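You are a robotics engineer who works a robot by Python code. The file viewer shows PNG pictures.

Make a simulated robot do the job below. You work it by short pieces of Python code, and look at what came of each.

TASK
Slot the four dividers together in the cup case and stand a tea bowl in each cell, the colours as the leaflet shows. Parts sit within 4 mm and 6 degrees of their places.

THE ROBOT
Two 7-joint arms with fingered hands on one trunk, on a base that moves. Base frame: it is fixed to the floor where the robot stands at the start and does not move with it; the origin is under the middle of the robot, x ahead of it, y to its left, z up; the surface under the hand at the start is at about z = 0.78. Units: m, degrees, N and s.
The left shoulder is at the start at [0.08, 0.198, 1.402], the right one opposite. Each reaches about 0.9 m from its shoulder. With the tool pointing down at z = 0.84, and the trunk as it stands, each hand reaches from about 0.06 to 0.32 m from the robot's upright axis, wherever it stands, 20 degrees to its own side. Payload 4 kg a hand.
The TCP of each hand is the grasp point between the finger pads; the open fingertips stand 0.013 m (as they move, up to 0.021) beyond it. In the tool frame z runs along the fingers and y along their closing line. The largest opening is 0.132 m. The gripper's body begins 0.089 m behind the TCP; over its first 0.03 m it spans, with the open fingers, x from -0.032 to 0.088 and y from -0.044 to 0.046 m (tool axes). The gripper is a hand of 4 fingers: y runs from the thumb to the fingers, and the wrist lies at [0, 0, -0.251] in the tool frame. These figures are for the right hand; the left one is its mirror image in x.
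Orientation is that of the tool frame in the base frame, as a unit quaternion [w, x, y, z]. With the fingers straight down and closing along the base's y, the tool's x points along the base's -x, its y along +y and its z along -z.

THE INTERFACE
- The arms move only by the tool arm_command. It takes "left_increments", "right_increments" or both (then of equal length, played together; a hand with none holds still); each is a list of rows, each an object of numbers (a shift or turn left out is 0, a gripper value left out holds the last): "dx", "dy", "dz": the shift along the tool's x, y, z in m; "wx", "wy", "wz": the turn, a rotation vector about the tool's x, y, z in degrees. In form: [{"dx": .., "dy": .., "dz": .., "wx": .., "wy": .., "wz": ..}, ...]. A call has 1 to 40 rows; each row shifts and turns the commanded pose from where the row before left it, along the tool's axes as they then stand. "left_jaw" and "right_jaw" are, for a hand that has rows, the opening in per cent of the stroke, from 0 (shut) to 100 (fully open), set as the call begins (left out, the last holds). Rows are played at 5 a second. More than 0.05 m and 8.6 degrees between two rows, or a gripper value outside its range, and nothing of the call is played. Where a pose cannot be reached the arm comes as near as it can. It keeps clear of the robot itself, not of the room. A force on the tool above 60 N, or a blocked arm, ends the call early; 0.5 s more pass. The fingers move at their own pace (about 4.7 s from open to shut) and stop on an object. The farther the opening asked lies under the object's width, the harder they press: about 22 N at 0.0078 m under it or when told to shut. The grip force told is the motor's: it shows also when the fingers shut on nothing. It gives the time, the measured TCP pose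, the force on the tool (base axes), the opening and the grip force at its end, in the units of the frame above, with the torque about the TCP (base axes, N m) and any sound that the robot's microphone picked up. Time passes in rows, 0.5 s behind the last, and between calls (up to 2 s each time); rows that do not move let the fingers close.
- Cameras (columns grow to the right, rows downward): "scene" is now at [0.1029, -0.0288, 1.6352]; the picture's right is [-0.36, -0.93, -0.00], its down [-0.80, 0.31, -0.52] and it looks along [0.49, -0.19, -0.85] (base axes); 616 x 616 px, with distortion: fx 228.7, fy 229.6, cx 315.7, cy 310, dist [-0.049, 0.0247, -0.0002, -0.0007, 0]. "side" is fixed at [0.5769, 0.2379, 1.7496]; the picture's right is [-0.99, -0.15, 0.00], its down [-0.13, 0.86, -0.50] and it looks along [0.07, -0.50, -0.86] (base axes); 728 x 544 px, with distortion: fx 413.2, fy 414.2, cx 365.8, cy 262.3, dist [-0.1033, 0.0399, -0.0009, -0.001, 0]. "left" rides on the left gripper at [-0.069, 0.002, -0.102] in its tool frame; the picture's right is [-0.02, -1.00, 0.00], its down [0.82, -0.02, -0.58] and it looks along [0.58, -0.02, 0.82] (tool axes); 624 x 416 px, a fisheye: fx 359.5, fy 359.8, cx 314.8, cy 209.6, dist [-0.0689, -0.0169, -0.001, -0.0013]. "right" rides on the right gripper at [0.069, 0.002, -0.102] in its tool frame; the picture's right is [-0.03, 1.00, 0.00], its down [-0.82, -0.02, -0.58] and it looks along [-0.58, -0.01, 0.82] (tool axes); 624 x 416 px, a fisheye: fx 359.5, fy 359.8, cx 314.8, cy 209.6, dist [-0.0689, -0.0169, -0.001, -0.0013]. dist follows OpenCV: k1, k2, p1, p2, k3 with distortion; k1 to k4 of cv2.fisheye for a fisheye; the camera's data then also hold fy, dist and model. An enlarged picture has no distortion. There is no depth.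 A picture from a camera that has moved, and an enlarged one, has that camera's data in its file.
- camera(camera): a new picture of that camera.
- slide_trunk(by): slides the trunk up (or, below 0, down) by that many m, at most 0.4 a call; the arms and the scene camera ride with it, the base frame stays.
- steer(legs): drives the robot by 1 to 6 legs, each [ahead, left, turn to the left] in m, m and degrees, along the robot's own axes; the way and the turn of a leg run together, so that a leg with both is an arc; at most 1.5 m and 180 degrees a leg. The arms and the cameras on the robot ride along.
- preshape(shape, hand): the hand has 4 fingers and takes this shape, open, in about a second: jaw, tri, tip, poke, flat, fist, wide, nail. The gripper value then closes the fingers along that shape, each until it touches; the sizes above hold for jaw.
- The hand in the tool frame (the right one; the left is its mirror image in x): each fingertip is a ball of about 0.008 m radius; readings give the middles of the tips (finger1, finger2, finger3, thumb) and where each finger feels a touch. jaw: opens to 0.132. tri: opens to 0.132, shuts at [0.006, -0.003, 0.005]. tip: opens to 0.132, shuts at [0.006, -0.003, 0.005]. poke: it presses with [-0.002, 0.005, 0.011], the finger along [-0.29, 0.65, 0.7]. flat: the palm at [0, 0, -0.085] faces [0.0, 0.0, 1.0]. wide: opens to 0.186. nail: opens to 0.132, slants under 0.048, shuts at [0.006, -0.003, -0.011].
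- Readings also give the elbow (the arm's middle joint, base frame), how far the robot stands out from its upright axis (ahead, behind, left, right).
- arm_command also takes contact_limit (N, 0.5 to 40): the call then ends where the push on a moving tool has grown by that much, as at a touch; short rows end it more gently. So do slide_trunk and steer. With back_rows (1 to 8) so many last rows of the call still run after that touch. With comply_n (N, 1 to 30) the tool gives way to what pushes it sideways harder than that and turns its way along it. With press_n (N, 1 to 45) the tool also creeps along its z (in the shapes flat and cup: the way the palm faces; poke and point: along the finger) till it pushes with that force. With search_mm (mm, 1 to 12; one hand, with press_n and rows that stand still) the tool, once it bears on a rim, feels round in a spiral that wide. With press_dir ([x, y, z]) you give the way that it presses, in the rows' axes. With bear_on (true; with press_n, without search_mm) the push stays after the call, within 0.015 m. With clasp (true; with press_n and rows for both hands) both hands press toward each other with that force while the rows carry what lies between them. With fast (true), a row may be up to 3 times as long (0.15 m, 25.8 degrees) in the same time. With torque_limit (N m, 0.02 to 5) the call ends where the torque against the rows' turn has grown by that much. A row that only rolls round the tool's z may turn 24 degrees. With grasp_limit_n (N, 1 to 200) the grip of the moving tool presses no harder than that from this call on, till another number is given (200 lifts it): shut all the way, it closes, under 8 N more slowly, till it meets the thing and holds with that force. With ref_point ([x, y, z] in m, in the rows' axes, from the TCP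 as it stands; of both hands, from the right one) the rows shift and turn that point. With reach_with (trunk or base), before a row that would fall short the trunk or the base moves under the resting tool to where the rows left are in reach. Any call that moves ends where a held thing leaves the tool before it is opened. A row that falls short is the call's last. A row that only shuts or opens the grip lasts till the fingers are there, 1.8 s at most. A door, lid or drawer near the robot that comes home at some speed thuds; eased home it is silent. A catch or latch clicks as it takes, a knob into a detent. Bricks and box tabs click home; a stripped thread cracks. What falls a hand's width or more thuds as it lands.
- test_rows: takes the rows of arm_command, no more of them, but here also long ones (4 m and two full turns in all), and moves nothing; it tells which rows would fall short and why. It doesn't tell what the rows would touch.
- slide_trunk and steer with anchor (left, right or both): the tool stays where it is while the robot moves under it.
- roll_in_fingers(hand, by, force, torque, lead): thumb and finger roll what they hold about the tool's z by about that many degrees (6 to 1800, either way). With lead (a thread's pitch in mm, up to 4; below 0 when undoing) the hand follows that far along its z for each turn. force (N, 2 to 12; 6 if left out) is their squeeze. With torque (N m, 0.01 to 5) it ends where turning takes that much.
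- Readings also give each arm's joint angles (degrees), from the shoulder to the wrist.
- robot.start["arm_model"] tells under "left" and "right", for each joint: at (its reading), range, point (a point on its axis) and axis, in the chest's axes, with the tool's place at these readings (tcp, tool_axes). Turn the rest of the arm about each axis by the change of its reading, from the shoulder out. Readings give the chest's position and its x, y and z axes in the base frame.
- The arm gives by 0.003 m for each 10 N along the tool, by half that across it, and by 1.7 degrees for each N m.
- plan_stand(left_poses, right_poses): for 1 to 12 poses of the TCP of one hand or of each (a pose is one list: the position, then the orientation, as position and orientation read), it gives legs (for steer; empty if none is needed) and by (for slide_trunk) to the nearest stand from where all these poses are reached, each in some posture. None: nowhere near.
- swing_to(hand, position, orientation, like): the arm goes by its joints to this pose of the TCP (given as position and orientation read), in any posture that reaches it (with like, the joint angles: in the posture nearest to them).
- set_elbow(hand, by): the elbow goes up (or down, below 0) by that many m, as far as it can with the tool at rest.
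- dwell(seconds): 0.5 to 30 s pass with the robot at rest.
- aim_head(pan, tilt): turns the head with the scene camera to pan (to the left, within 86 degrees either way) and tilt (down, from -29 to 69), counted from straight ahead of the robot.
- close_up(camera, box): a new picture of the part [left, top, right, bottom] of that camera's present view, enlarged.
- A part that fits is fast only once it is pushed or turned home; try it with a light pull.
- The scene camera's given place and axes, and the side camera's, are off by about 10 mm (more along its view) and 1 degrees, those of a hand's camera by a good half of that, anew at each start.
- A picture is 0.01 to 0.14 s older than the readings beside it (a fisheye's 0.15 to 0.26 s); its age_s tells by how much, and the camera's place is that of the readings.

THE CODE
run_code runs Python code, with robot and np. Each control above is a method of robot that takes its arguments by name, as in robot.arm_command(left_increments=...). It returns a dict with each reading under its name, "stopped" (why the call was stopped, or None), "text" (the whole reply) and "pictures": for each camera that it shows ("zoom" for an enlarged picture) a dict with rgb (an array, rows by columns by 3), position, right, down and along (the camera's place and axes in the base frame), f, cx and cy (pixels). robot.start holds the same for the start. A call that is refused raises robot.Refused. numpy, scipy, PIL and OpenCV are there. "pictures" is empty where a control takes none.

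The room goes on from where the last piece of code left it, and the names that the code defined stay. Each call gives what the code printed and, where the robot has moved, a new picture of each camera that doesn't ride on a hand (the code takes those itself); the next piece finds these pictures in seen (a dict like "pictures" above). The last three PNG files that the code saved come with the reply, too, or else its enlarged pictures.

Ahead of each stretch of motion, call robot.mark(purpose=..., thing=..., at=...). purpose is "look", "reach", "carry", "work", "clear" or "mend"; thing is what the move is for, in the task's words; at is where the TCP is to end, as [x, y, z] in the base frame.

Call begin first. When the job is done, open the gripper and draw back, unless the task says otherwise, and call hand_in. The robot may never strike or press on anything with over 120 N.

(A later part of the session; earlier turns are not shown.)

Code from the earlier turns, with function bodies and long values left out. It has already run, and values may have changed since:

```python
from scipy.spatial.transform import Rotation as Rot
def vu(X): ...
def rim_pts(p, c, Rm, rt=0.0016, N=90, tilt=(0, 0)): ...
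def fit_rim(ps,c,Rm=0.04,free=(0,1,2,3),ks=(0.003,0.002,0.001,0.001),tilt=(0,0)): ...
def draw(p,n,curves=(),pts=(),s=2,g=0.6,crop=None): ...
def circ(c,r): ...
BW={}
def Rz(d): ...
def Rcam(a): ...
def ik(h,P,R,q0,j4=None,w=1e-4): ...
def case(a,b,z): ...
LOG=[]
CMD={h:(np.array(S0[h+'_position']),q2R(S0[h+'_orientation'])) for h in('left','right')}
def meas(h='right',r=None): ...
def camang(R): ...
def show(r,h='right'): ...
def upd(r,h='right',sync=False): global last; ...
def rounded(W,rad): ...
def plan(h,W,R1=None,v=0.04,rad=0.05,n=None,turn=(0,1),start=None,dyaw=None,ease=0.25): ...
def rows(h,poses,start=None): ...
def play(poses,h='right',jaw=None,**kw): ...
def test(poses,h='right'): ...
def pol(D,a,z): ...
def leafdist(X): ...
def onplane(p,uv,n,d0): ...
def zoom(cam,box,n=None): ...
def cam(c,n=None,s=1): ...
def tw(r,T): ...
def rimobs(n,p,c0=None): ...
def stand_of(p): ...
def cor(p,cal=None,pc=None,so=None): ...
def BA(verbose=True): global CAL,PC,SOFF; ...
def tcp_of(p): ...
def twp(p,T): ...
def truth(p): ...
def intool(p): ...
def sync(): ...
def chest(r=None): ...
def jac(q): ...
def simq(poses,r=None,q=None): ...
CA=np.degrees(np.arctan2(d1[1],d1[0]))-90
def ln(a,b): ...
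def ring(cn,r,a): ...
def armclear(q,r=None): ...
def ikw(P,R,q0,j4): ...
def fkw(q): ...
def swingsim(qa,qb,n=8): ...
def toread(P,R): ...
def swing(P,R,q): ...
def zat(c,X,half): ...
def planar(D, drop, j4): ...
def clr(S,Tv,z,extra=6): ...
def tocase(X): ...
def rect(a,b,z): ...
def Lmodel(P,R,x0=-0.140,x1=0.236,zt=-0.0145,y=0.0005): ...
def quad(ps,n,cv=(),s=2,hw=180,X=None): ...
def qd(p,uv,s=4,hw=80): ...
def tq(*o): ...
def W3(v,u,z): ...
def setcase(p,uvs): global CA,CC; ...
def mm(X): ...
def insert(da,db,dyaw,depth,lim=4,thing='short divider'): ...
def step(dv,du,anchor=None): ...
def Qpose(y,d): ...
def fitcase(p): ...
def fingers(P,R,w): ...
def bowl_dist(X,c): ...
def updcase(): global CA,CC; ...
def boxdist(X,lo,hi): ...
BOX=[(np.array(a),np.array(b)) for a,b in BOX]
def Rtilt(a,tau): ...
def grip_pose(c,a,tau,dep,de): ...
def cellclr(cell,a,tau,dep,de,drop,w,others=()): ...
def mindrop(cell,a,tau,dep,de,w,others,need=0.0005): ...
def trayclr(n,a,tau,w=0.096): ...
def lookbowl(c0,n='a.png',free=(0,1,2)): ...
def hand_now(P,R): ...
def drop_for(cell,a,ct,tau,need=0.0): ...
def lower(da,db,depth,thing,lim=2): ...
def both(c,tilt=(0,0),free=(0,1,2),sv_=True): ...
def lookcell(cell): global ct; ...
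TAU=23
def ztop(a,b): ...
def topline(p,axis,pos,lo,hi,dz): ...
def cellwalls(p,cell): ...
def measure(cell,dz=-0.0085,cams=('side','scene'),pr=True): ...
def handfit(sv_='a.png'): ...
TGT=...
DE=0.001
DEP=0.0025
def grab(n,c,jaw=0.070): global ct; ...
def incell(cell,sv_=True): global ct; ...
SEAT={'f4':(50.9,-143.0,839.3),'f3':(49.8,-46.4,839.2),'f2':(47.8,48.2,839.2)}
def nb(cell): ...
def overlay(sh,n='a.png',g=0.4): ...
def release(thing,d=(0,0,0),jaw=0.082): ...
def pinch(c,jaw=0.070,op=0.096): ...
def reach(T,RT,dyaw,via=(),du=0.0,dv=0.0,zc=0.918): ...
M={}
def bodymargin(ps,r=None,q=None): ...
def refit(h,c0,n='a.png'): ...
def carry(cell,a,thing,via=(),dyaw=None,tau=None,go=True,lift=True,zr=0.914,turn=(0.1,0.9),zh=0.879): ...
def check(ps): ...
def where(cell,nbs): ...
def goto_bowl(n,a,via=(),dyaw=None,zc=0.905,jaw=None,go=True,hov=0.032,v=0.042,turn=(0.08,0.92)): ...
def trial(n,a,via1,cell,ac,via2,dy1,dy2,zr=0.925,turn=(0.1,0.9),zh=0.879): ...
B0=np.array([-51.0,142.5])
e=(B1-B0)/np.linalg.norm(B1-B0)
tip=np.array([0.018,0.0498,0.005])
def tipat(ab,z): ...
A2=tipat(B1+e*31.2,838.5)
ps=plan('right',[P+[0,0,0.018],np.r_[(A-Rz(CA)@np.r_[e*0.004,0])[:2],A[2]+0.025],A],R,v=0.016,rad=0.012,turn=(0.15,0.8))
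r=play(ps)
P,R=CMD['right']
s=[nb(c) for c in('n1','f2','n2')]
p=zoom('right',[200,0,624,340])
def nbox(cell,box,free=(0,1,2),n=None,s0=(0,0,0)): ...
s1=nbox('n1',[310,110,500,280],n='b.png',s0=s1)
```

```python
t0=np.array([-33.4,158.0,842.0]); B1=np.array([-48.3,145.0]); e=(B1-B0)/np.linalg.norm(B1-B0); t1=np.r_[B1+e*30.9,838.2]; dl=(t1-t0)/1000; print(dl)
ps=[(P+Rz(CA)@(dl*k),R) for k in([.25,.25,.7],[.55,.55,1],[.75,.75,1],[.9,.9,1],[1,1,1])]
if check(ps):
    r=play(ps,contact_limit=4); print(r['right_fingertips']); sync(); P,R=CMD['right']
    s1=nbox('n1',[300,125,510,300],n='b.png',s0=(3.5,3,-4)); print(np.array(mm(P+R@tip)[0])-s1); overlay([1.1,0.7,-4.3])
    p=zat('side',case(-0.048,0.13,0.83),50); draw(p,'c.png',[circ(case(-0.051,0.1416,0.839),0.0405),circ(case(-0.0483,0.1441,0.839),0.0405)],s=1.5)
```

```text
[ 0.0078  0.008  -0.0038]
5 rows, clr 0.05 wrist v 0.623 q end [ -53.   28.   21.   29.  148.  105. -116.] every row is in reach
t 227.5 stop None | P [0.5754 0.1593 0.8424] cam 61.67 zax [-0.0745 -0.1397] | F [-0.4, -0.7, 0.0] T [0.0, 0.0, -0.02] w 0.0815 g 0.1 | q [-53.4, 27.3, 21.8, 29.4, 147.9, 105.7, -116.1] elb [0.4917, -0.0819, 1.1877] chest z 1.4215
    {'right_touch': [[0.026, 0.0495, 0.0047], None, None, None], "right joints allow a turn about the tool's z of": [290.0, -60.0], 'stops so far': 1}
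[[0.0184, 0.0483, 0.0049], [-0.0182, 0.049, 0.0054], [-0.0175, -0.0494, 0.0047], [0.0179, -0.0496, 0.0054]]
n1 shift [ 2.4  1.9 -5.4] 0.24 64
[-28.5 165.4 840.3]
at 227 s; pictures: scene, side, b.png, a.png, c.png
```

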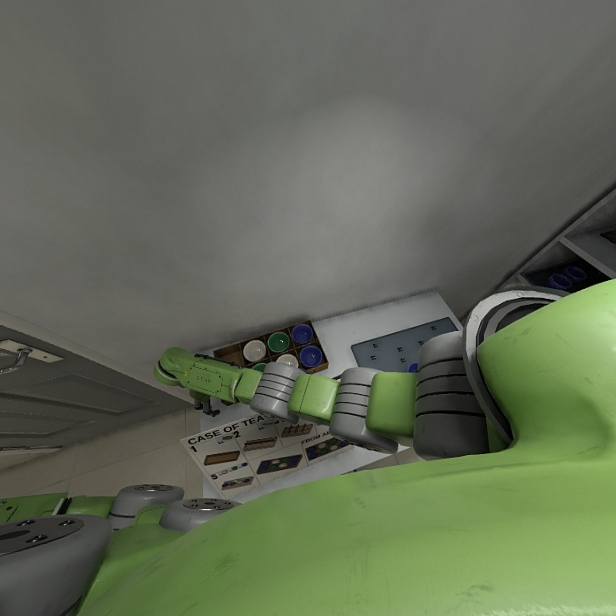

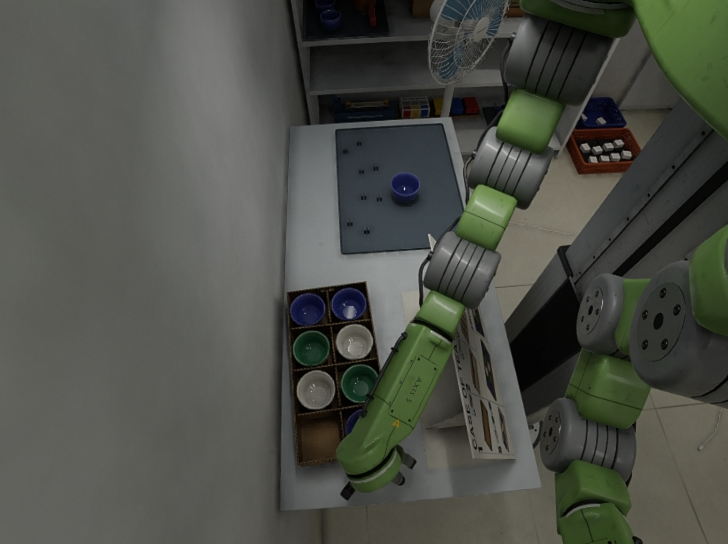

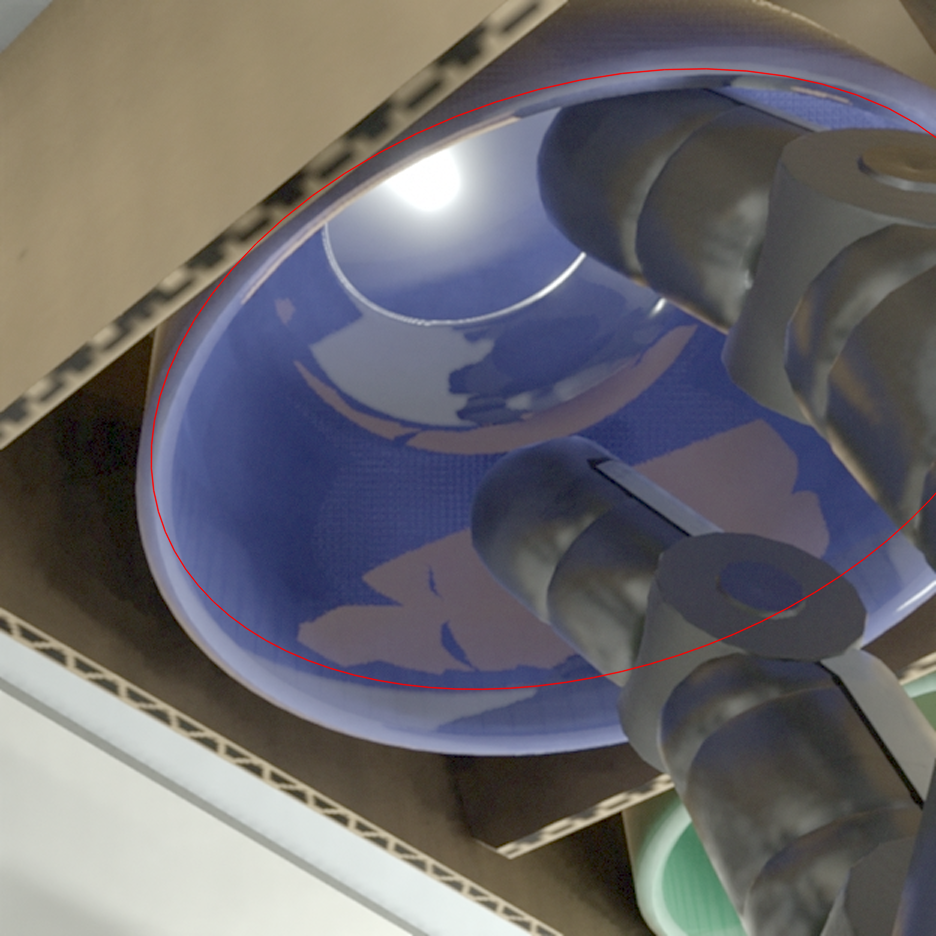

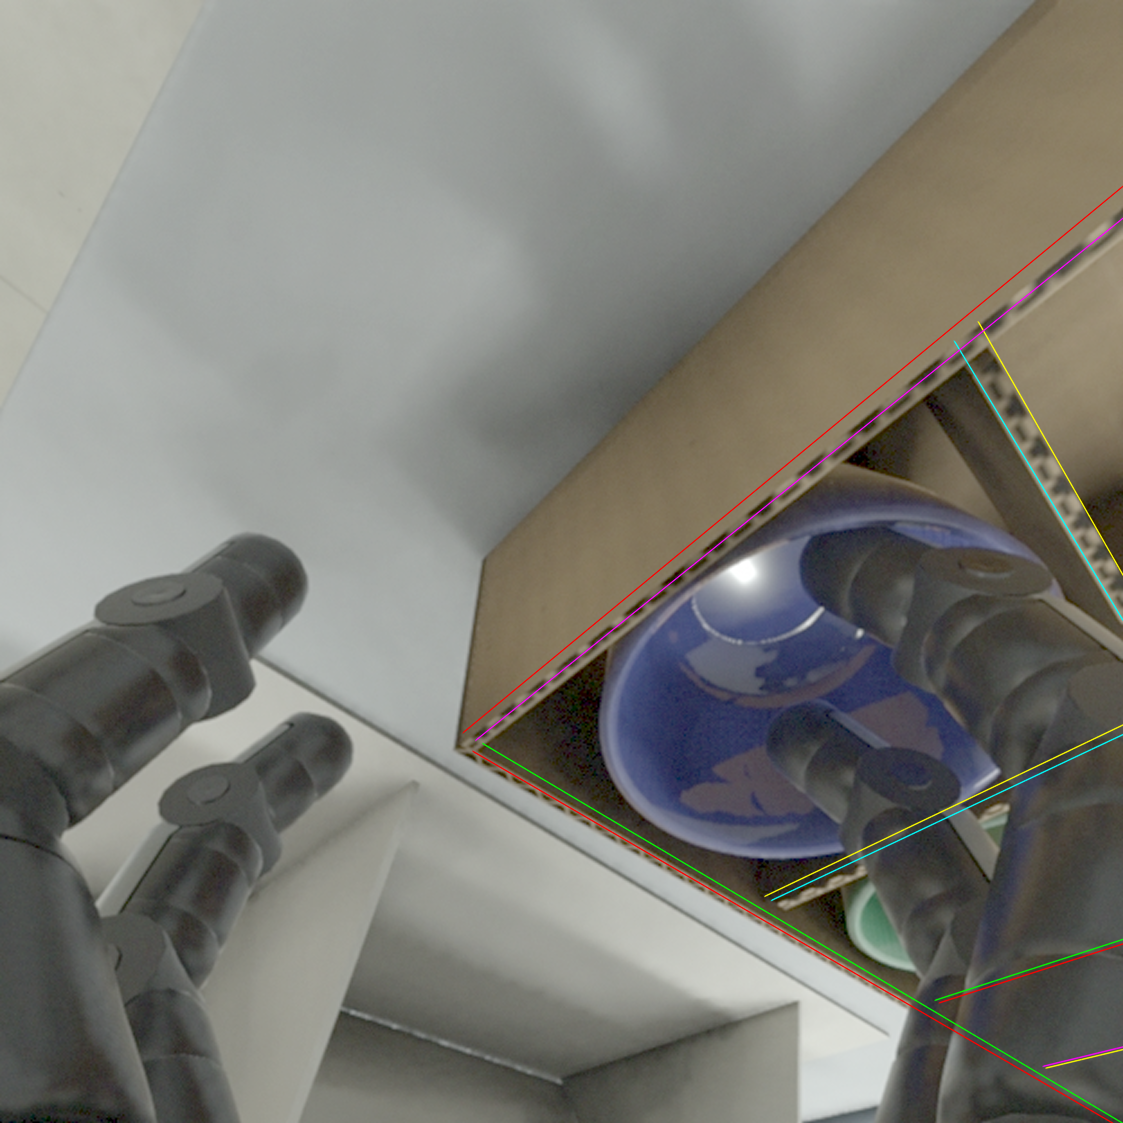

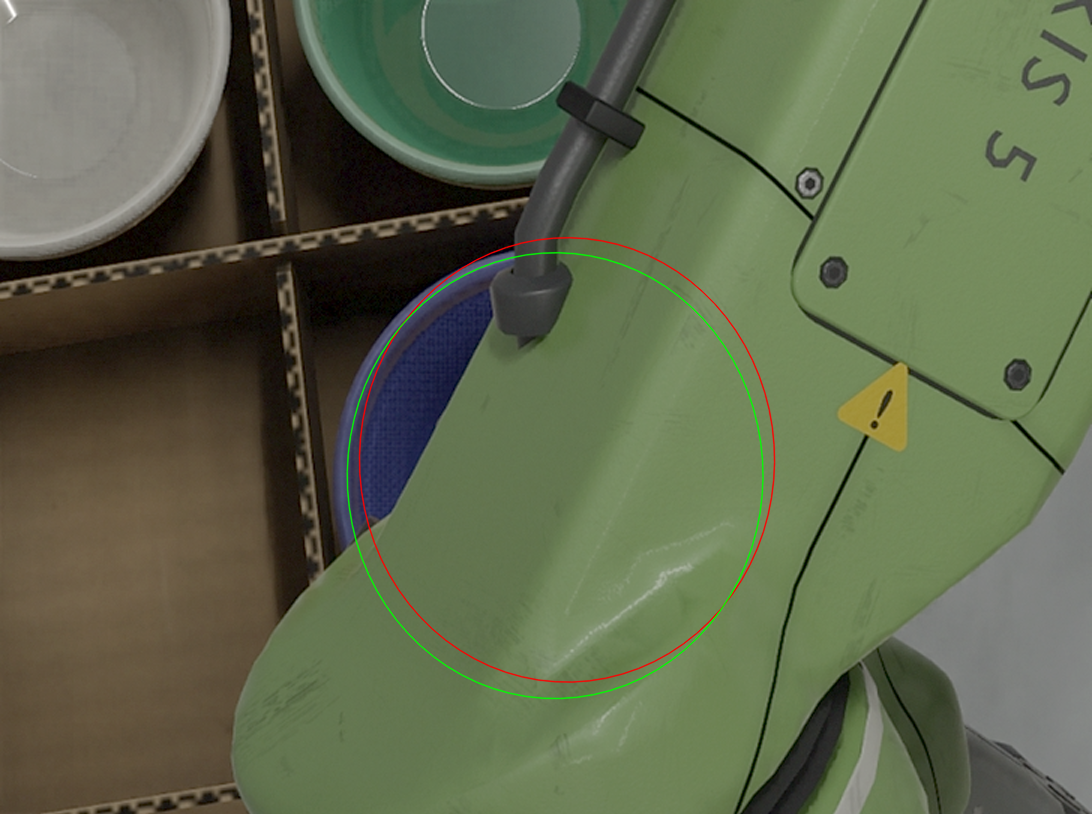

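```python
SEAT['n1']=(-48.0,145.0,839.0)
print(sorted([(armclear(np.array(l['right_joint angles']),l),l['clock']) for l in LOG if 'chest position' in l])[:8])
for a,dy in((300,-122),(255,-167),(225,-197),(200,-222)):
  for via2 in([W3(0.71,-0.52,0)],):
    for zr,turn in((0.925,(0.05,0.4)),(0.925,(0.05,0.6)),(0.925,(0.1,0.9)),(0.97,(0.05,0.5))):
        print(zr,turn,end=' '); trial('Bl2',a,[W3(0.645,-0.555,0)],'f1',135,via2,dy,152-a,zr,turn)
```

```text
[(0.012, 90.7), (0.013, 92.2), (0.022, 25.9), (0.022, 27.3), (0.028, 46.0), (0.028, 128.4), (0.028, 129.1), (0.029, 44.1)]
0.925 (0.05, 0.4) Bl2 300 f1 clr 0.005 31 wv 0.682 j2 -28.0 -31.0 j1 71.0 j4 104.0 j5 162.0 j7 -141.0 159.0 every row is in reach
0.925 (0.05, 0.6) Bl2 300 f1 clr 0.005 31 wv 0.682 j2 -28.0 -31.0 j1 70.0 j4 103.0 j5 162.0 j7 -141.0 159.0 every row is in reach
0.925 (0.1, 0.9) Bl2 300 f1 clr 0.006 32 wv 0.682 j2 -28.0 -31.0 j1 69.0 j4 101.0 j5 162.0 j7 -142.0 159.0 every row is in reach
0.97 (0.05, 0.5) Bl2 300 f1 clr 0.006 31 wv 0.682 j2 -28.0 -31.0 j1 70.0 j4 107.0 j5 156.0 j7 -141.0 159.0 every row is in reach
0.925 (0.05, 0.4) Bl2 255 f1 clr 0.009 31 wv 0.656 j2 -32.0 -34.0 j1 78.0 j4 100.0 j5 163.0 j7 -123.0 159.0 every row is in reach
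0.925 (0.05, 0.6) Bl2 255 f1 clr 0.009 31 wv 0.656 j2 -32.0 -34.0 j1 78.0 j4 98.0 j5 163.0 j7 -123.0 159.0 every row is in reach
0.925 (0.1, 0.9) Bl2 255 f1 clr 0.01 32 wv 0.656 j2 -32.0 -34.0 j1 78.0 j4 99.0 j5 163.0 j7 -123.0 159.0 every row is in reach
0.97 (0.05, 0.5) Bl2 255 f1 clr 0.013 31 wv 0.656 j2 -32.0 -34.0 j1 78.0 j4 102.0 j5 159.0 j7 -123.0 159.0 every row is in reach
0.925 (0.05, 0.4) Bl2 225 f1 clr 0.011 31 wv 0.656 j2 -34.0 -35.0 j1 82.0 j4 99.0 j5 164.0 j7 -123.0 159.0 every row is in reach
0.925 (0.05, 0.6) Bl2 225 f1 clr 0.011 31 wv 0.656 j2 -34.0 -35.0 j1 82.0 j4 97.0 j5 163.0 j7 -123.0 159.0 every row is in reach
0.925 (0.1, 0.9) Bl2 225 f1 clr 0.012 32 wv 0.656 j2 -34.0 -35.0 j1 82.0 j4 98.0 j5 163.0 j7 -123.0 159.0 every row is in reach
0.97 (0.05, 0.5) Bl2 225 f1 clr 0.015 31 wv 0.656 j2 -34.0 -35.0 j1 82.0 j4 101.0 j5 161.0 j7 -123.0 159.0 every row is in reach
0.925 (0.05, 0.4) Bl2 200 f1 clr 0.006 31 wv 0.656 j2 -36.0 -36.0 j1 83.0 j4 105.0 j5 164.0 j7 -123.0 159.0 right hand would fall short: row 16 (row 16: joint 5 at its end (1 is at the shoulder); short by 0.005 m and 0.0 degrees; another posture of
0.925 (0.05, 0.6) Bl2 200 f1 clr 0.006 31 wv 0.656 j2 -36.0 -36.0 j1 83.0 j4 103.0 j5 164.0 j7 -123.0 159.0 right hand would fall short: row 16 (row 16: joint 5 at its end (1 is at the shoulder); short by 0.005 m and 0.0 degrees; another posture of
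0.925 (0.1, 0.9) Bl2 200 f1 clr 0.007 32 wv 0.656 j2 -36.0 -36.0 j1 83.0 j4 101.0 j5 164.0 j7 -123.0 159.0 right hand would fall short: row 16 (row 16: joint 5 at its end (1 is at the shoulder); short by 0.005 m and 0.0 degrees; another posture of
0.97 (0.05, 0.5) Bl2 200 f1 clr 0.01 31 wv 0.656 j2 -36.0 -36.0 j1 83.0 j4 106.0 j5 164.0 j7 -123.0 159.0 right hand would fall short: row 16 (row 16: joint 5 at its end (1 is at the shoulder); short by 0.005 m and 0.0 degrees; another posture of
at 227 s; pictures: scene, side
```

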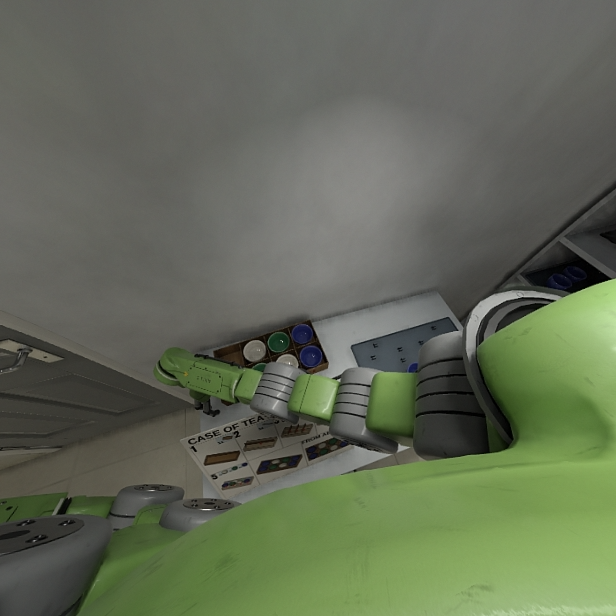

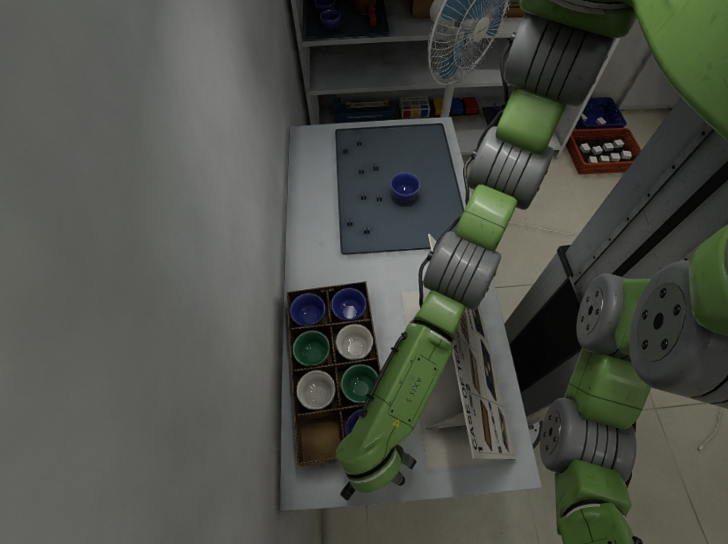

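```python
def retilt(ps,t0,t1,frac=0.3):
    N=len(ps); out=[]; return [(P,Rtilt(a,t0+(t1-t0)*min(1,max(0,(i-1)/(N*frac))))) for i,(P,a) in enumerate(ps)]
P,R=CMD['right']; back=-Rz(CA)@np.r_[e*0.008,0]
def out_path(a):
    G,RG=grip_pose(BW['Bl2'],a,TAU,DEP,DE); a0=camang(R); zc=0.905
    ps=plan('right',[P+back+[0,0,0.02],np.r_[(P+back)[:2],zc],W3(0.62,-0.1,zc),W3(0.645,-0.56,zc),np.r_[G[:2],zc],G+[0,0,0.032]],RG,v=0.042,rad=[0.005,0.03,0.08,0.1,0.02],turn=(0.1,0.93),ease=0.2,dyaw=a-360-a0,start=(P,Rtilt(a0,TAU)))
    return retilt([(p,camang(r_)) for p,r_ in ps],9,TAU),G,RG
def carry_path(G,RG,k,n=None):
    RT=Rtilt(CA+135,TAU); T=case(0.0478,0.1451,0.879)-RT@[0.0175,0,0.005]
    ps=plan('right',[np.r_[G[:2],0.922],W3(*k[0:3]),W3(*k[3:6]),np.r_[T[:2],k[8]],T],RT,v=0.036,n=n,rad=[0.03,0.1,0.1,0.025],turn=(k[6],k[7]),dyaw=CA+135-camang(RG)%360,start=(G,RG))
    return ps+[(T-[0,0,0.038],RT)]
def score(ps,q0):
    Q=np.array(simq(ps,q=q0)); cl=min(armclear(q) for q in Q); k=(Q[:,0]>10)&(Q[:,0]<65)
    fv=max(max(vu(f[i][:2])[0] for f in fingers(P_,R_,0.078) for i in(0,len(f)//2,-1)) for P_,R_ in ps[::2])
    L=sum(np.linalg.norm(a[0]-b[0]) for a,b in zip(ps,ps[1:]))
    return cl,round(fv,3),Q[k,1].min().round(0),Q[:,4].max().round(1),round(L,2)
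import time; t_=time.time(); rng=np.random.default_rng(0); best={}
for a in (290,255,230):
    po,G,RG=out_path(a); q0=simq(po+[(G,RG)])[-1]; res=[]
    for i in range(45):
        k=[rng.uniform(.62,.71),rng.uniform(-.58,-.48),rng.uniform(.922,1.02),rng.uniform(.66,.72),rng.uniform(-.33,-.12),rng.uniform(.922,1.05),rng.uniform(.05,.6),rng.uniform(.7,.93),0.935]
        res.append((score(carry_path(G,RG,k,20),q0),np.round(k,3).tolist()))
    res.sort(key=lambda t:-t[0][0]); best[a]=res; print(a,q0.round(0)); [print('  ',r_) for r_ in res[:4]]
print(time.time()-t_)
```

```text
290 [  71.  -14.   52.   46.  136.  135. -125.]
   ((0.032, np.float64(0.775), np.float64(-32.0), np.float64(160.2), np.float64(0.86)), [0.657, -0.489, 0.926, 0.709, -0.243, 1.028, 0.055, 0.784, 0.935])
   ((0.024, np.float64(0.775), np.float64(-32.0), np.float64(156.9), np.float64(0.86)), [0.665, -0.506, 0.939, 0.683, -0.317, 1.015, 0.098, 0.791, 0.935])
   ((0.022, np.float64(0.775), np.float64(-25.0), np.float64(148.4), np.float64(0.89)), [0.671, -0.548, 0.98, 0.68, -0.248, 1.036, 0.175, 0.843, 0.935])
   ((0.022, np.float64(0.775), np.float64(-24.0), np.float64(147.7), np.float64(0.89)), [0.694, -0.517, 1.016, 0.682, -0.214, 0.998, 0.517, 0.733, 0.935])
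255 [ 78. -16.  45.  59. 148. 132. -93.]
   ((0.039, np.float64(0.775), np.float64(-25.0), np.float64(145.9), np.float64(0.92)), [0.695, -0.528, 1.016, 0.703, -0.138, 1.043, 0.491, 0.728, 0.935])
   ((0.038, np.float64(0.775), np.float64(-29.0), np.float64(155.7), np.float64(0.9)), [0.685, -0.565, 0.95, 0.704, -0.211, 1.037, 0.296, 0.794, 0.935])
   ((0.034, np.float64(0.775), np.float64(-28.0), np.float64(157.5), np.float64(0.88)), [0.695, -0.515, 0.946, 0.716, -0.238, 1.021, 0.326, 0.742, 0.935])
   ((0.032, np.float64(0.775), np.float64(-29.0), np.float64(157.9), np.float64(0.89)), [0.703, -0.538, 0.96, 0.697, -0.191, 1.007, 0.097, 0.834, 0.935])
230 [ 81. -20.  40.  70. 158. 124. -67.]
   ((0.032, np.float64(0.775), np.float64(-32.0), np.float64(157.5), np.float64(0.89)), [0.69, -0.56, 0.951, 0.696, -0.255, 1.016, 0.376, 0.748, 0.935])
   ((0.029, np.float64(0.775), np.float64(-32.0), np.float64(156.2), np.float64(0.87)), [0.667, -0.54, 0.999, 0.688, -0.177, 0.994, 0.588, 0.797, 0.935])
   ((0.029, np.float64(0.775), np.float64(-29.0), np.float64(156.2), np.float64(0.88)), [0.7, -0.492, 0.976, 0.702, -0.235, 1.025, 0.509, 0.876, 0.935])
   ((0.027, np.float64(0.775), np.float64(-29.0), np.float64(159.7), np.float64(0.88)), [0.709, -0.538, 0.94, 0.707, -0.273, 0.994, 0.405, 0.746, 0.935])
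44.417243003845215
at 227 s; pictures: none, as the robot has not moved
```

```python
po,G,RG=out_path(255); print(bodymargin(po))
print([round((min(boxdist(tocase(np.concatenate(fingers(Pp,Rp,0.083)))+[0,0,.002],*b).min() for b in BOX)-0.008)*1000,1) for Pp,Rp in po[:5]],max(np.degrees(np.linalg.norm(Rot.from_matrix(a[1].T@b[1]).as_rotvec())) for a,b in zip([CMD['right']]+po,po)))
if check(po+[(G,RG)]):
    robot.mark(purpose='reach',thing='blue tea bowl',at=G.tolist())
    r=play(po)
    if not r['stopped']:
        x,h=lookbowl(BW['Bl2']); xg=refit(h,BW['Bl2']); updcase(); M['n1']=measure('n1',-0.008)
```

```text
(np.float64(-22.0), [[-53, 25], [-53, 22], [-49, 14], [-41, 5], [-30, -4], [-19, -12], [-6, -19], [8, -22], [21, -21], [33, -17], [45, -14], [57, -16], [70, -21], [77, -22], [78, -20]])
[np.float64(15.9), np.float64(21.9), np.float64(32.6), np.float64(47.4), np.float64(42.8)] 8.253779554368565
30 rows, clr 0.039 wrist v 0.724 q end [ 78. -16.  45.  59. 148. 132. -93.] every row is in reach
t 234.4 stop None | P [ 0.6114 -0.5217  0.8845] cam 255.38 zax [0.1029 0.3765] | F [0.3, 0.2, 0.0] T [0.02, -0.04, 0.01] w 0.0825 g 0.1 | q [77.2, -19.0, 49.5, 61.2, 144.1, 137.9, -96.3] elb [0.4404, -0.3492, 1.1453] chest z 1.4278
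    {"right joints allow a turn about the tool's z of": [280.0, -80.0], 'stops so far': 1}
rim [ 0.6005 -0.5356  0.837 ] off [-1.  -0.9 -4.8] tilt [0. 0.] e 0.45 89 in tool [34.   6.4 35.4]
[(np.float64(0.19), [32.5, 6.1, 33.6]), (np.float64(0.22), [32.5, 6.1, 33.6]), (np.float64(0.27), [33.6, 7.1, 36.5]), (np.float64(0.31), [32.6, 6.0, 33.9]), (np.float64(0.34), [32.4, 7.7, 38.4])]
[ 0.6009 -0.535   0.8392]
case moved [0. 0.] -0.03 0.52 100
n1 side walls [-96.7   0.1  95.2 192.1] rim [-49.4 143. ] R 40.5 off [-1.1 -0.6] e 0.04 90
n1 scene walls [-96.8   0.5  96.6 192.9] rim [-49.3 144.4] R 40.5 off [-1.1 -0.4] e 0.1 90
at 234 s; pictures: scene, side, a.png
```

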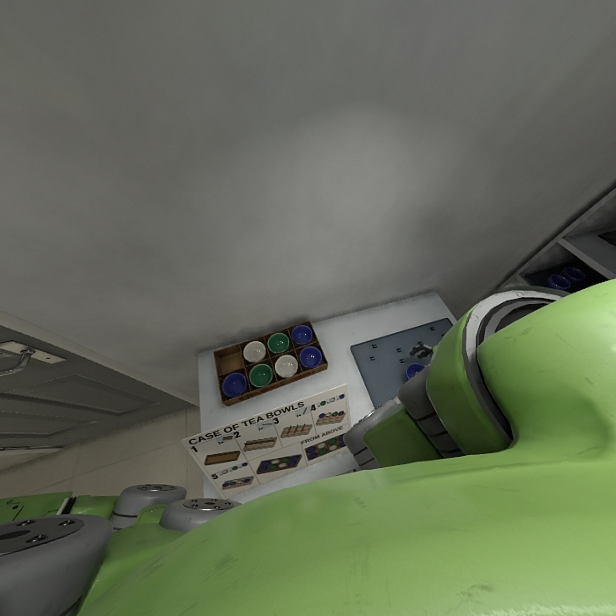

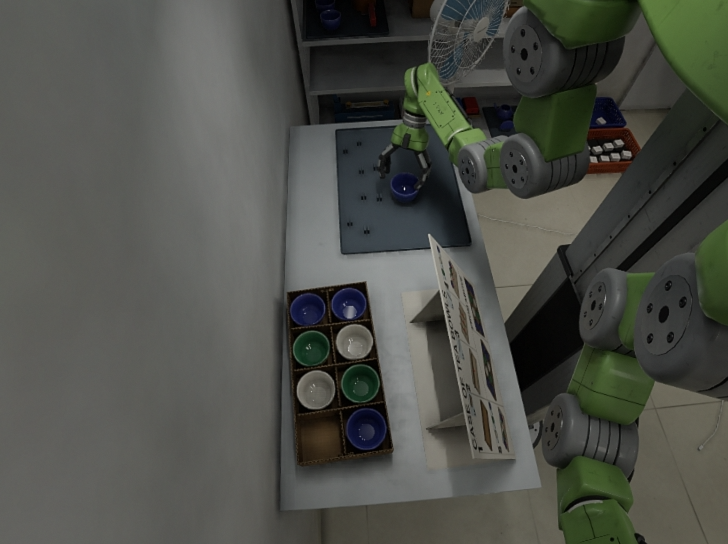

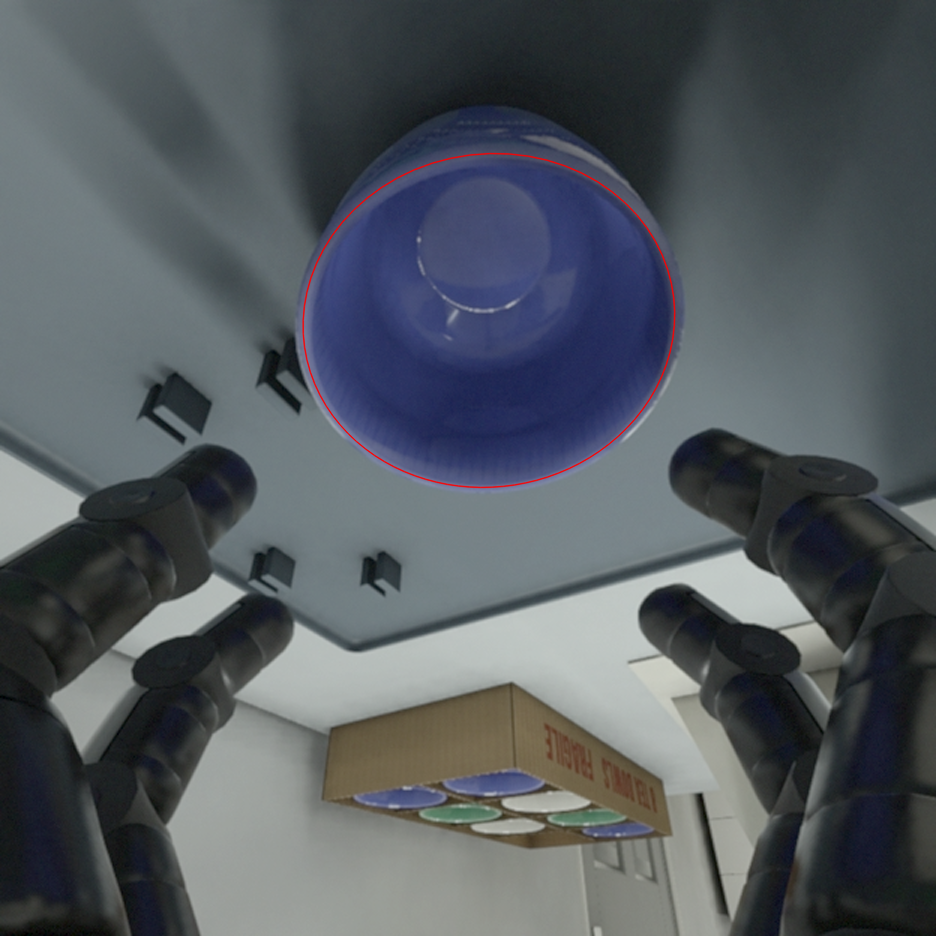

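```python
DE=0.0
ok=grab('Bl2',xg[:3]+[0,0,0.0003],jaw=0.069); P,R=CMD['right']; print(ok)
for k in ([0.695,-0.56,0.97,0.705,-0.2,1.04,0.3,0.79,0.935],[0.695,-0.55,1.0,0.705,-0.16,1.04,0.25,0.8,0.935],[0.70,-0.55,0.98,0.71,-0.19,1.03,0.15,0.8,0.935]):
    pc_=carry_path(P,R,k); print(score(pc_,None),end=' '); check(pc_)
```

```text
t 235.6 stop None | P [ 0.6062 -0.521   0.8475] cam 255.25 zax [0.1009 0.3795] | F [-0.4, 0.4, -0.3] T [0.0, 0.0, 0.0] w 0.0938 g 0.1 | q [78.2, -15.9, 43.1, 59.4, 148.7, 130.3, -93.5] elb [0.4379, -0.3472, 1.1338] chest z 1.4278
    {"right joints allow a turn about the tool's z of": [270.0, -80.0], 'stops so far': 1}
t 237.3 stop None | P [ 0.6061 -0.521   0.8473] cam 255.27 zax [0.1021 0.3781] | F [0.4, -0.8, -0.4] T [-0.01, 0.0, -0.02] w 0.0652 g 2.5 | q [78.2, -15.9, 43.1, 59.5, 148.7, 130.2, -93.4] elb [0.4379, -0.3472, 1.1338] chest z 1.4278
    {'left_mean force': [-0.05, -0.16, 0.02], 'right_mean force': [0.0, -0.06, 0.16], 'right_touch': [[0.0188, 0.0401, 0.0039], None, None, [0.0169, -0.0428, 0.0032]], "right joints allow a turn about the tool's z of": [270.0, -80.0], 'stops so far': 1}
[[0.0185, 0.0452, 0.0055], [-0.0183, 0.0291, 0.0051], [-0.0175, -0.0281, 0.0051], [0.0188, -0.047, 0.0044]]
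rim [ 0.6    -0.5355  0.8393] off [-0.9 -0.5 -0.3] tilt [ 0.5 -0.4] e 0.21 90 in tool [18.  -1.   1.3]
True
(0.041, np.float64(0.775), np.float64(-27.0), np.float64(154.7), np.float64(0.93)) 33 rows, clr 0.041 wrist v 0.656 q end [-50.  43.  -5.  37. 129.  93. 161.] every row is in reach
(0.04, np.float64(0.775), np.float64(-26.0), np.float64(151.7), np.float64(0.93)) 32 rows, clr 0.04 wrist v 0.656 q end [-50.  44.  -6.  38. 129.  93. 161.] every row is in reach
(0.041, np.float64(0.775), np.float64(-27.0), np.float64(155.9), np.float64(0.92)) 32 rows, clr 0.041 wrist v 0.656 q end [-50.  43.  -5.  37. 129.  93. 161.] every row is in reach
at 237 s; pictures: scene, side, c.png
```

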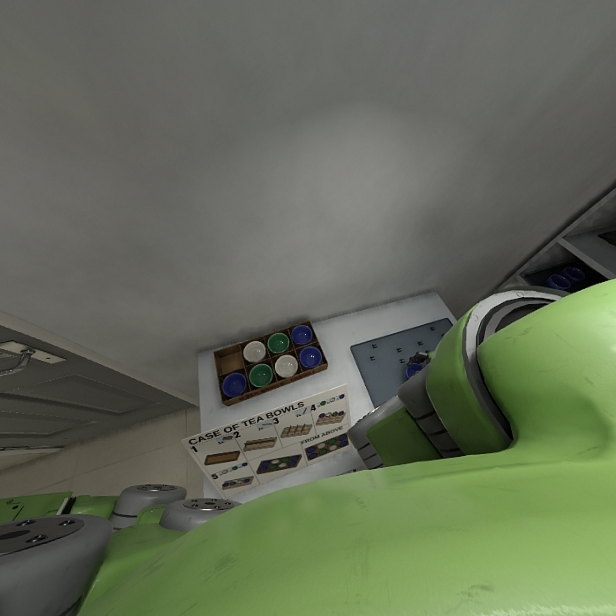

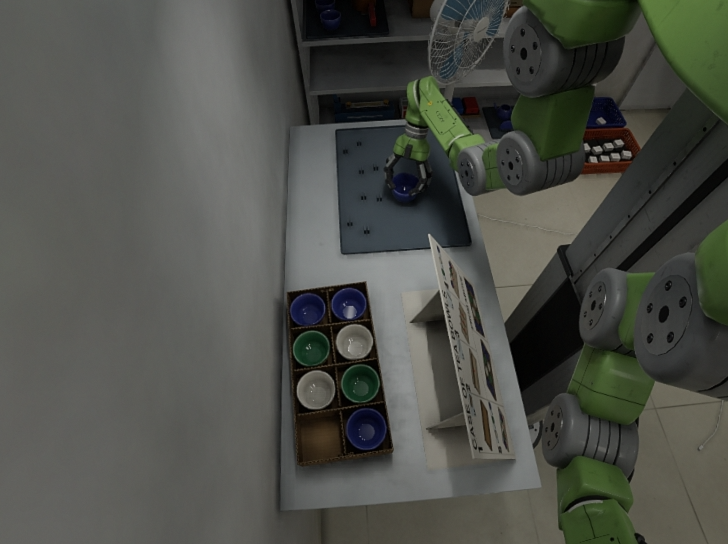

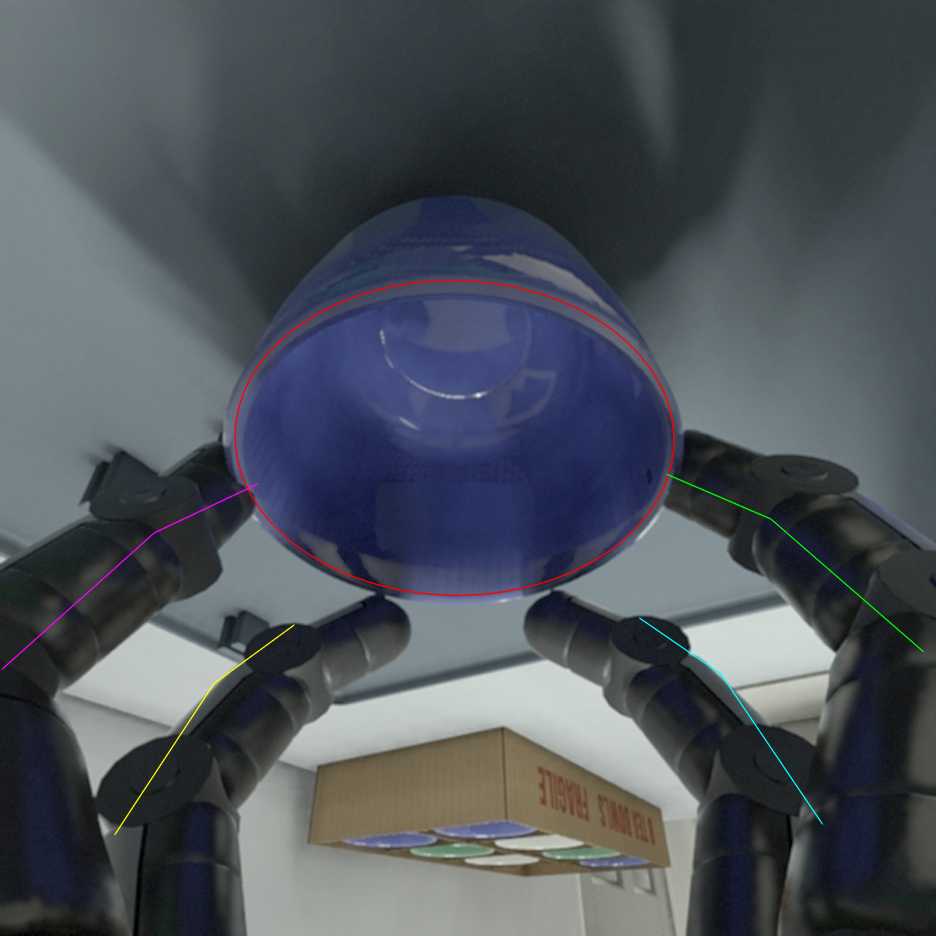

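```python
SEAT['n1']=(-49.3,143.8,839.1); TGT['f1']=(47.7,145.1)
pc_=carry_path(P,R,[0.695,-0.55,1.0,0.705,-0.16,1.04,0.25,0.8,0.935])
robot.mark(purpose='carry',thing='blue tea bowl',at=pc_[-1][0].tolist())
r=play(pc_[:-1]); print(r['right_fingertips'])
if not r['stopped']: m,d=where('f1',('n1','n2','f2'))
```

```text
t 244.0 stop None | P [0.7151 0.1458 0.8949] cam 151.93 zax [ 0.3382 -0.1837] | F [0.1, 0.1, -1.1] T [-0.04, -0.03, 0.02] w 0.0693 g 1.6 | q [-49.8, 36.3, -0.2, 51.2, 122.9, 107.9, 149.9] elb [0.5005, -0.0848, 1.1798] chest z 1.4283
    {'right_touch': [[0.0197, 0.0404, 0.0042], None, None, [0.0171, -0.0415, 0.0025]], "right joints allow a turn about the tool's z of": [20.0, -330.0], 'stops so far': 1}
[[0.0191, 0.046, 0.0052], [-0.0185, 0.0342, 0.0046], [-0.0187, -0.0346, 0.0053], [0.0188, -0.0482, 0.0047]]
case in hand cam: shift [ 3.2 -1.1 -1.2] res [-0.3  0.5 -0.  -0.3 -0.   0.4  0.1  0.  -2.3]
rim in case [ 45.3 147.2 887.5] rim off [-2.4  2.1] pinch [ 46.  146.9 885.7] to go [ 1.7 -1.8] above seat 48.5 tilt [-1.2 -0.6] e 0.19 ct [17.2 -0.3  3.1] free drop 7
n1 shift [ 4.  -1.5 -1.6] 0.04 55
n2 shift [ 3.6 -1.5 -1.6] 0.15 90
f2 shift [0.  4.1 2.5] 0.3 45
by neighbours: rim [ 46.  145.7 885.9] pinch [ 46.2 144.9 884.1] to go [1.5 0.2]
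at 244 s; pictures: scene, side, b.png, a.png
```

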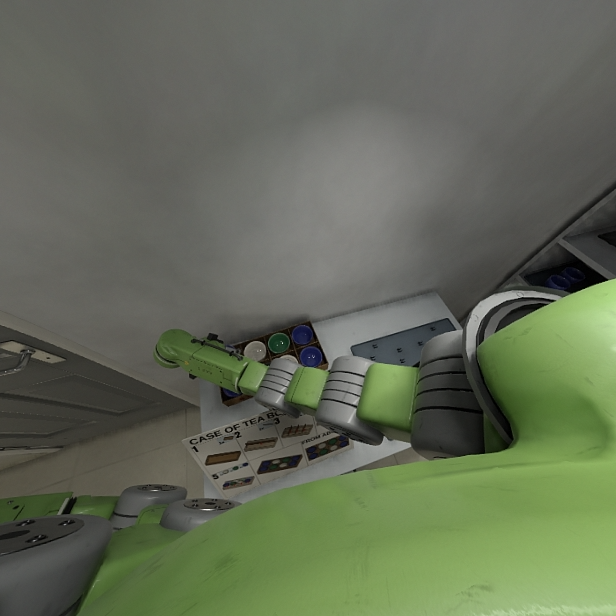

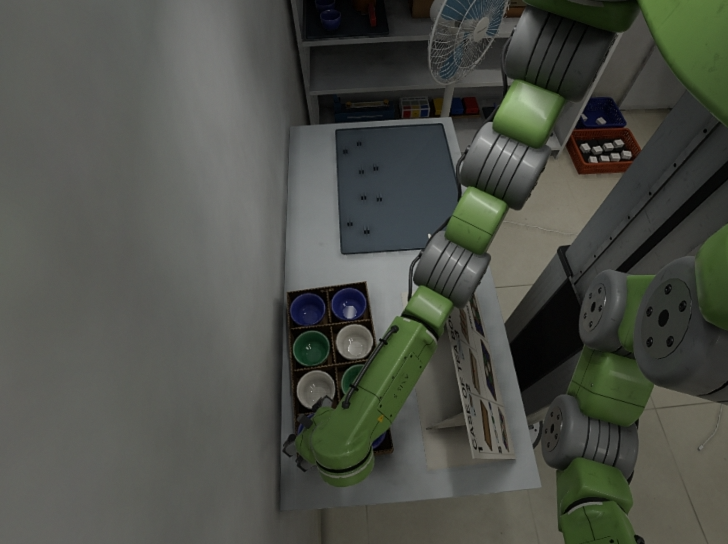

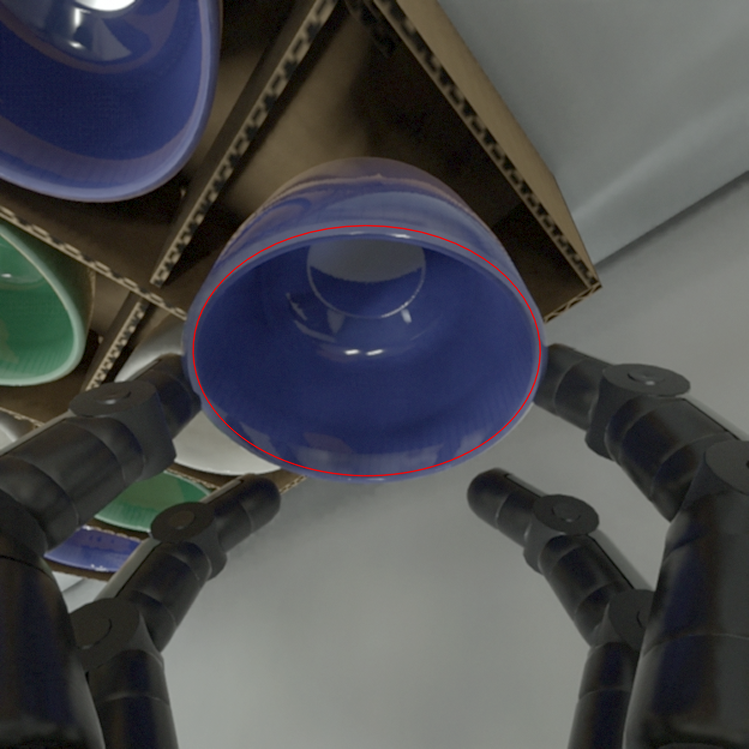

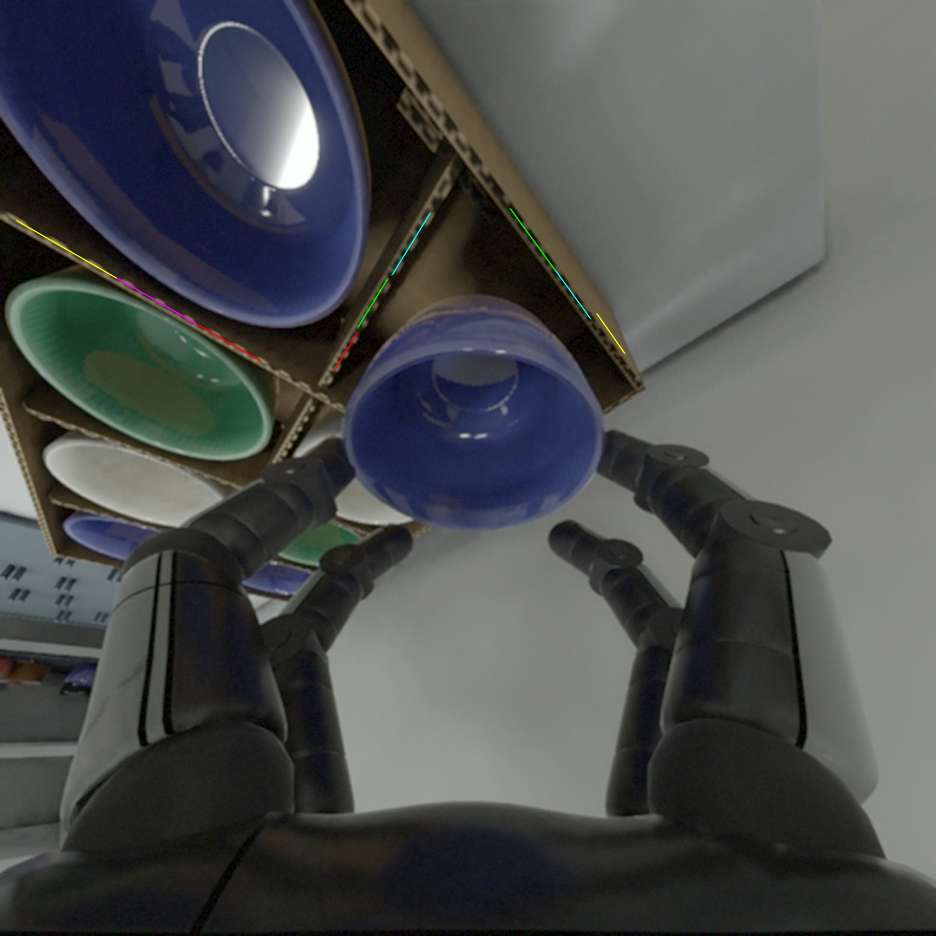

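```python
lower(0.0016,-0.0014,0.0385,'blue tea bowl'); m,d=where('f1',('n1','n2'))
```

```text
9 rows, clr 0.061 wrist v 0.66 q end [-49.  42.  -6.  41. 128.  96. 159.] every row is in reach
t 247.1 stop None | P [0.7147 0.1449 0.8561] cam 152.15 zax [ 0.3412 -0.1795] | F [0.6, 0.4, -1.7] T [-0.04, -0.02, -0.01] w 0.0694 g 1.3 | q [-49.6, 41.1, -5.4, 42.7, 127.8, 96.5, 158.4] elb [0.5062, -0.0804, 1.1868] chest z 1.4283
    {'right_touch': [[0.0181, 0.04, 0.0039], None, None, [0.0169, -0.0414, 0.0034]], "right joints allow a turn about the tool's z of": [10.0, -340.0], 'stops so far': 1}
[[0.0191, 0.046, 0.0052], [-0.018, 0.0365, 0.0044], [-0.0187, -0.0346, 0.0053], [0.0188, -0.0482, 0.0047]]
case in hand cam: shift [ 0.5 -2.2  1.2] res [-0.  -0.1  0.1  0.3 -0.5]
rim in case [ 45.9 146.3 847.2] rim off [-1.8  1.2] pinch [ 47.5 145.6 844.2] to go [ 0.2 -0.5] above seat 8.2 tilt [-0.3 -0.6] e 0.18 ct [17.7 -0.9  1.6] free drop 8
n1 shift [ 1.4 -2.9  0.6] 0.06 60
n2 shift [0.6 3.5 3.2] 0.46 58
by neighbours: rim [ 45.4 143.8 845.9] pinch [ 46.3 142.4 842.9] to go [1.4 2.7]
at 247 s; pictures: scene, side, b.png, a.png
```

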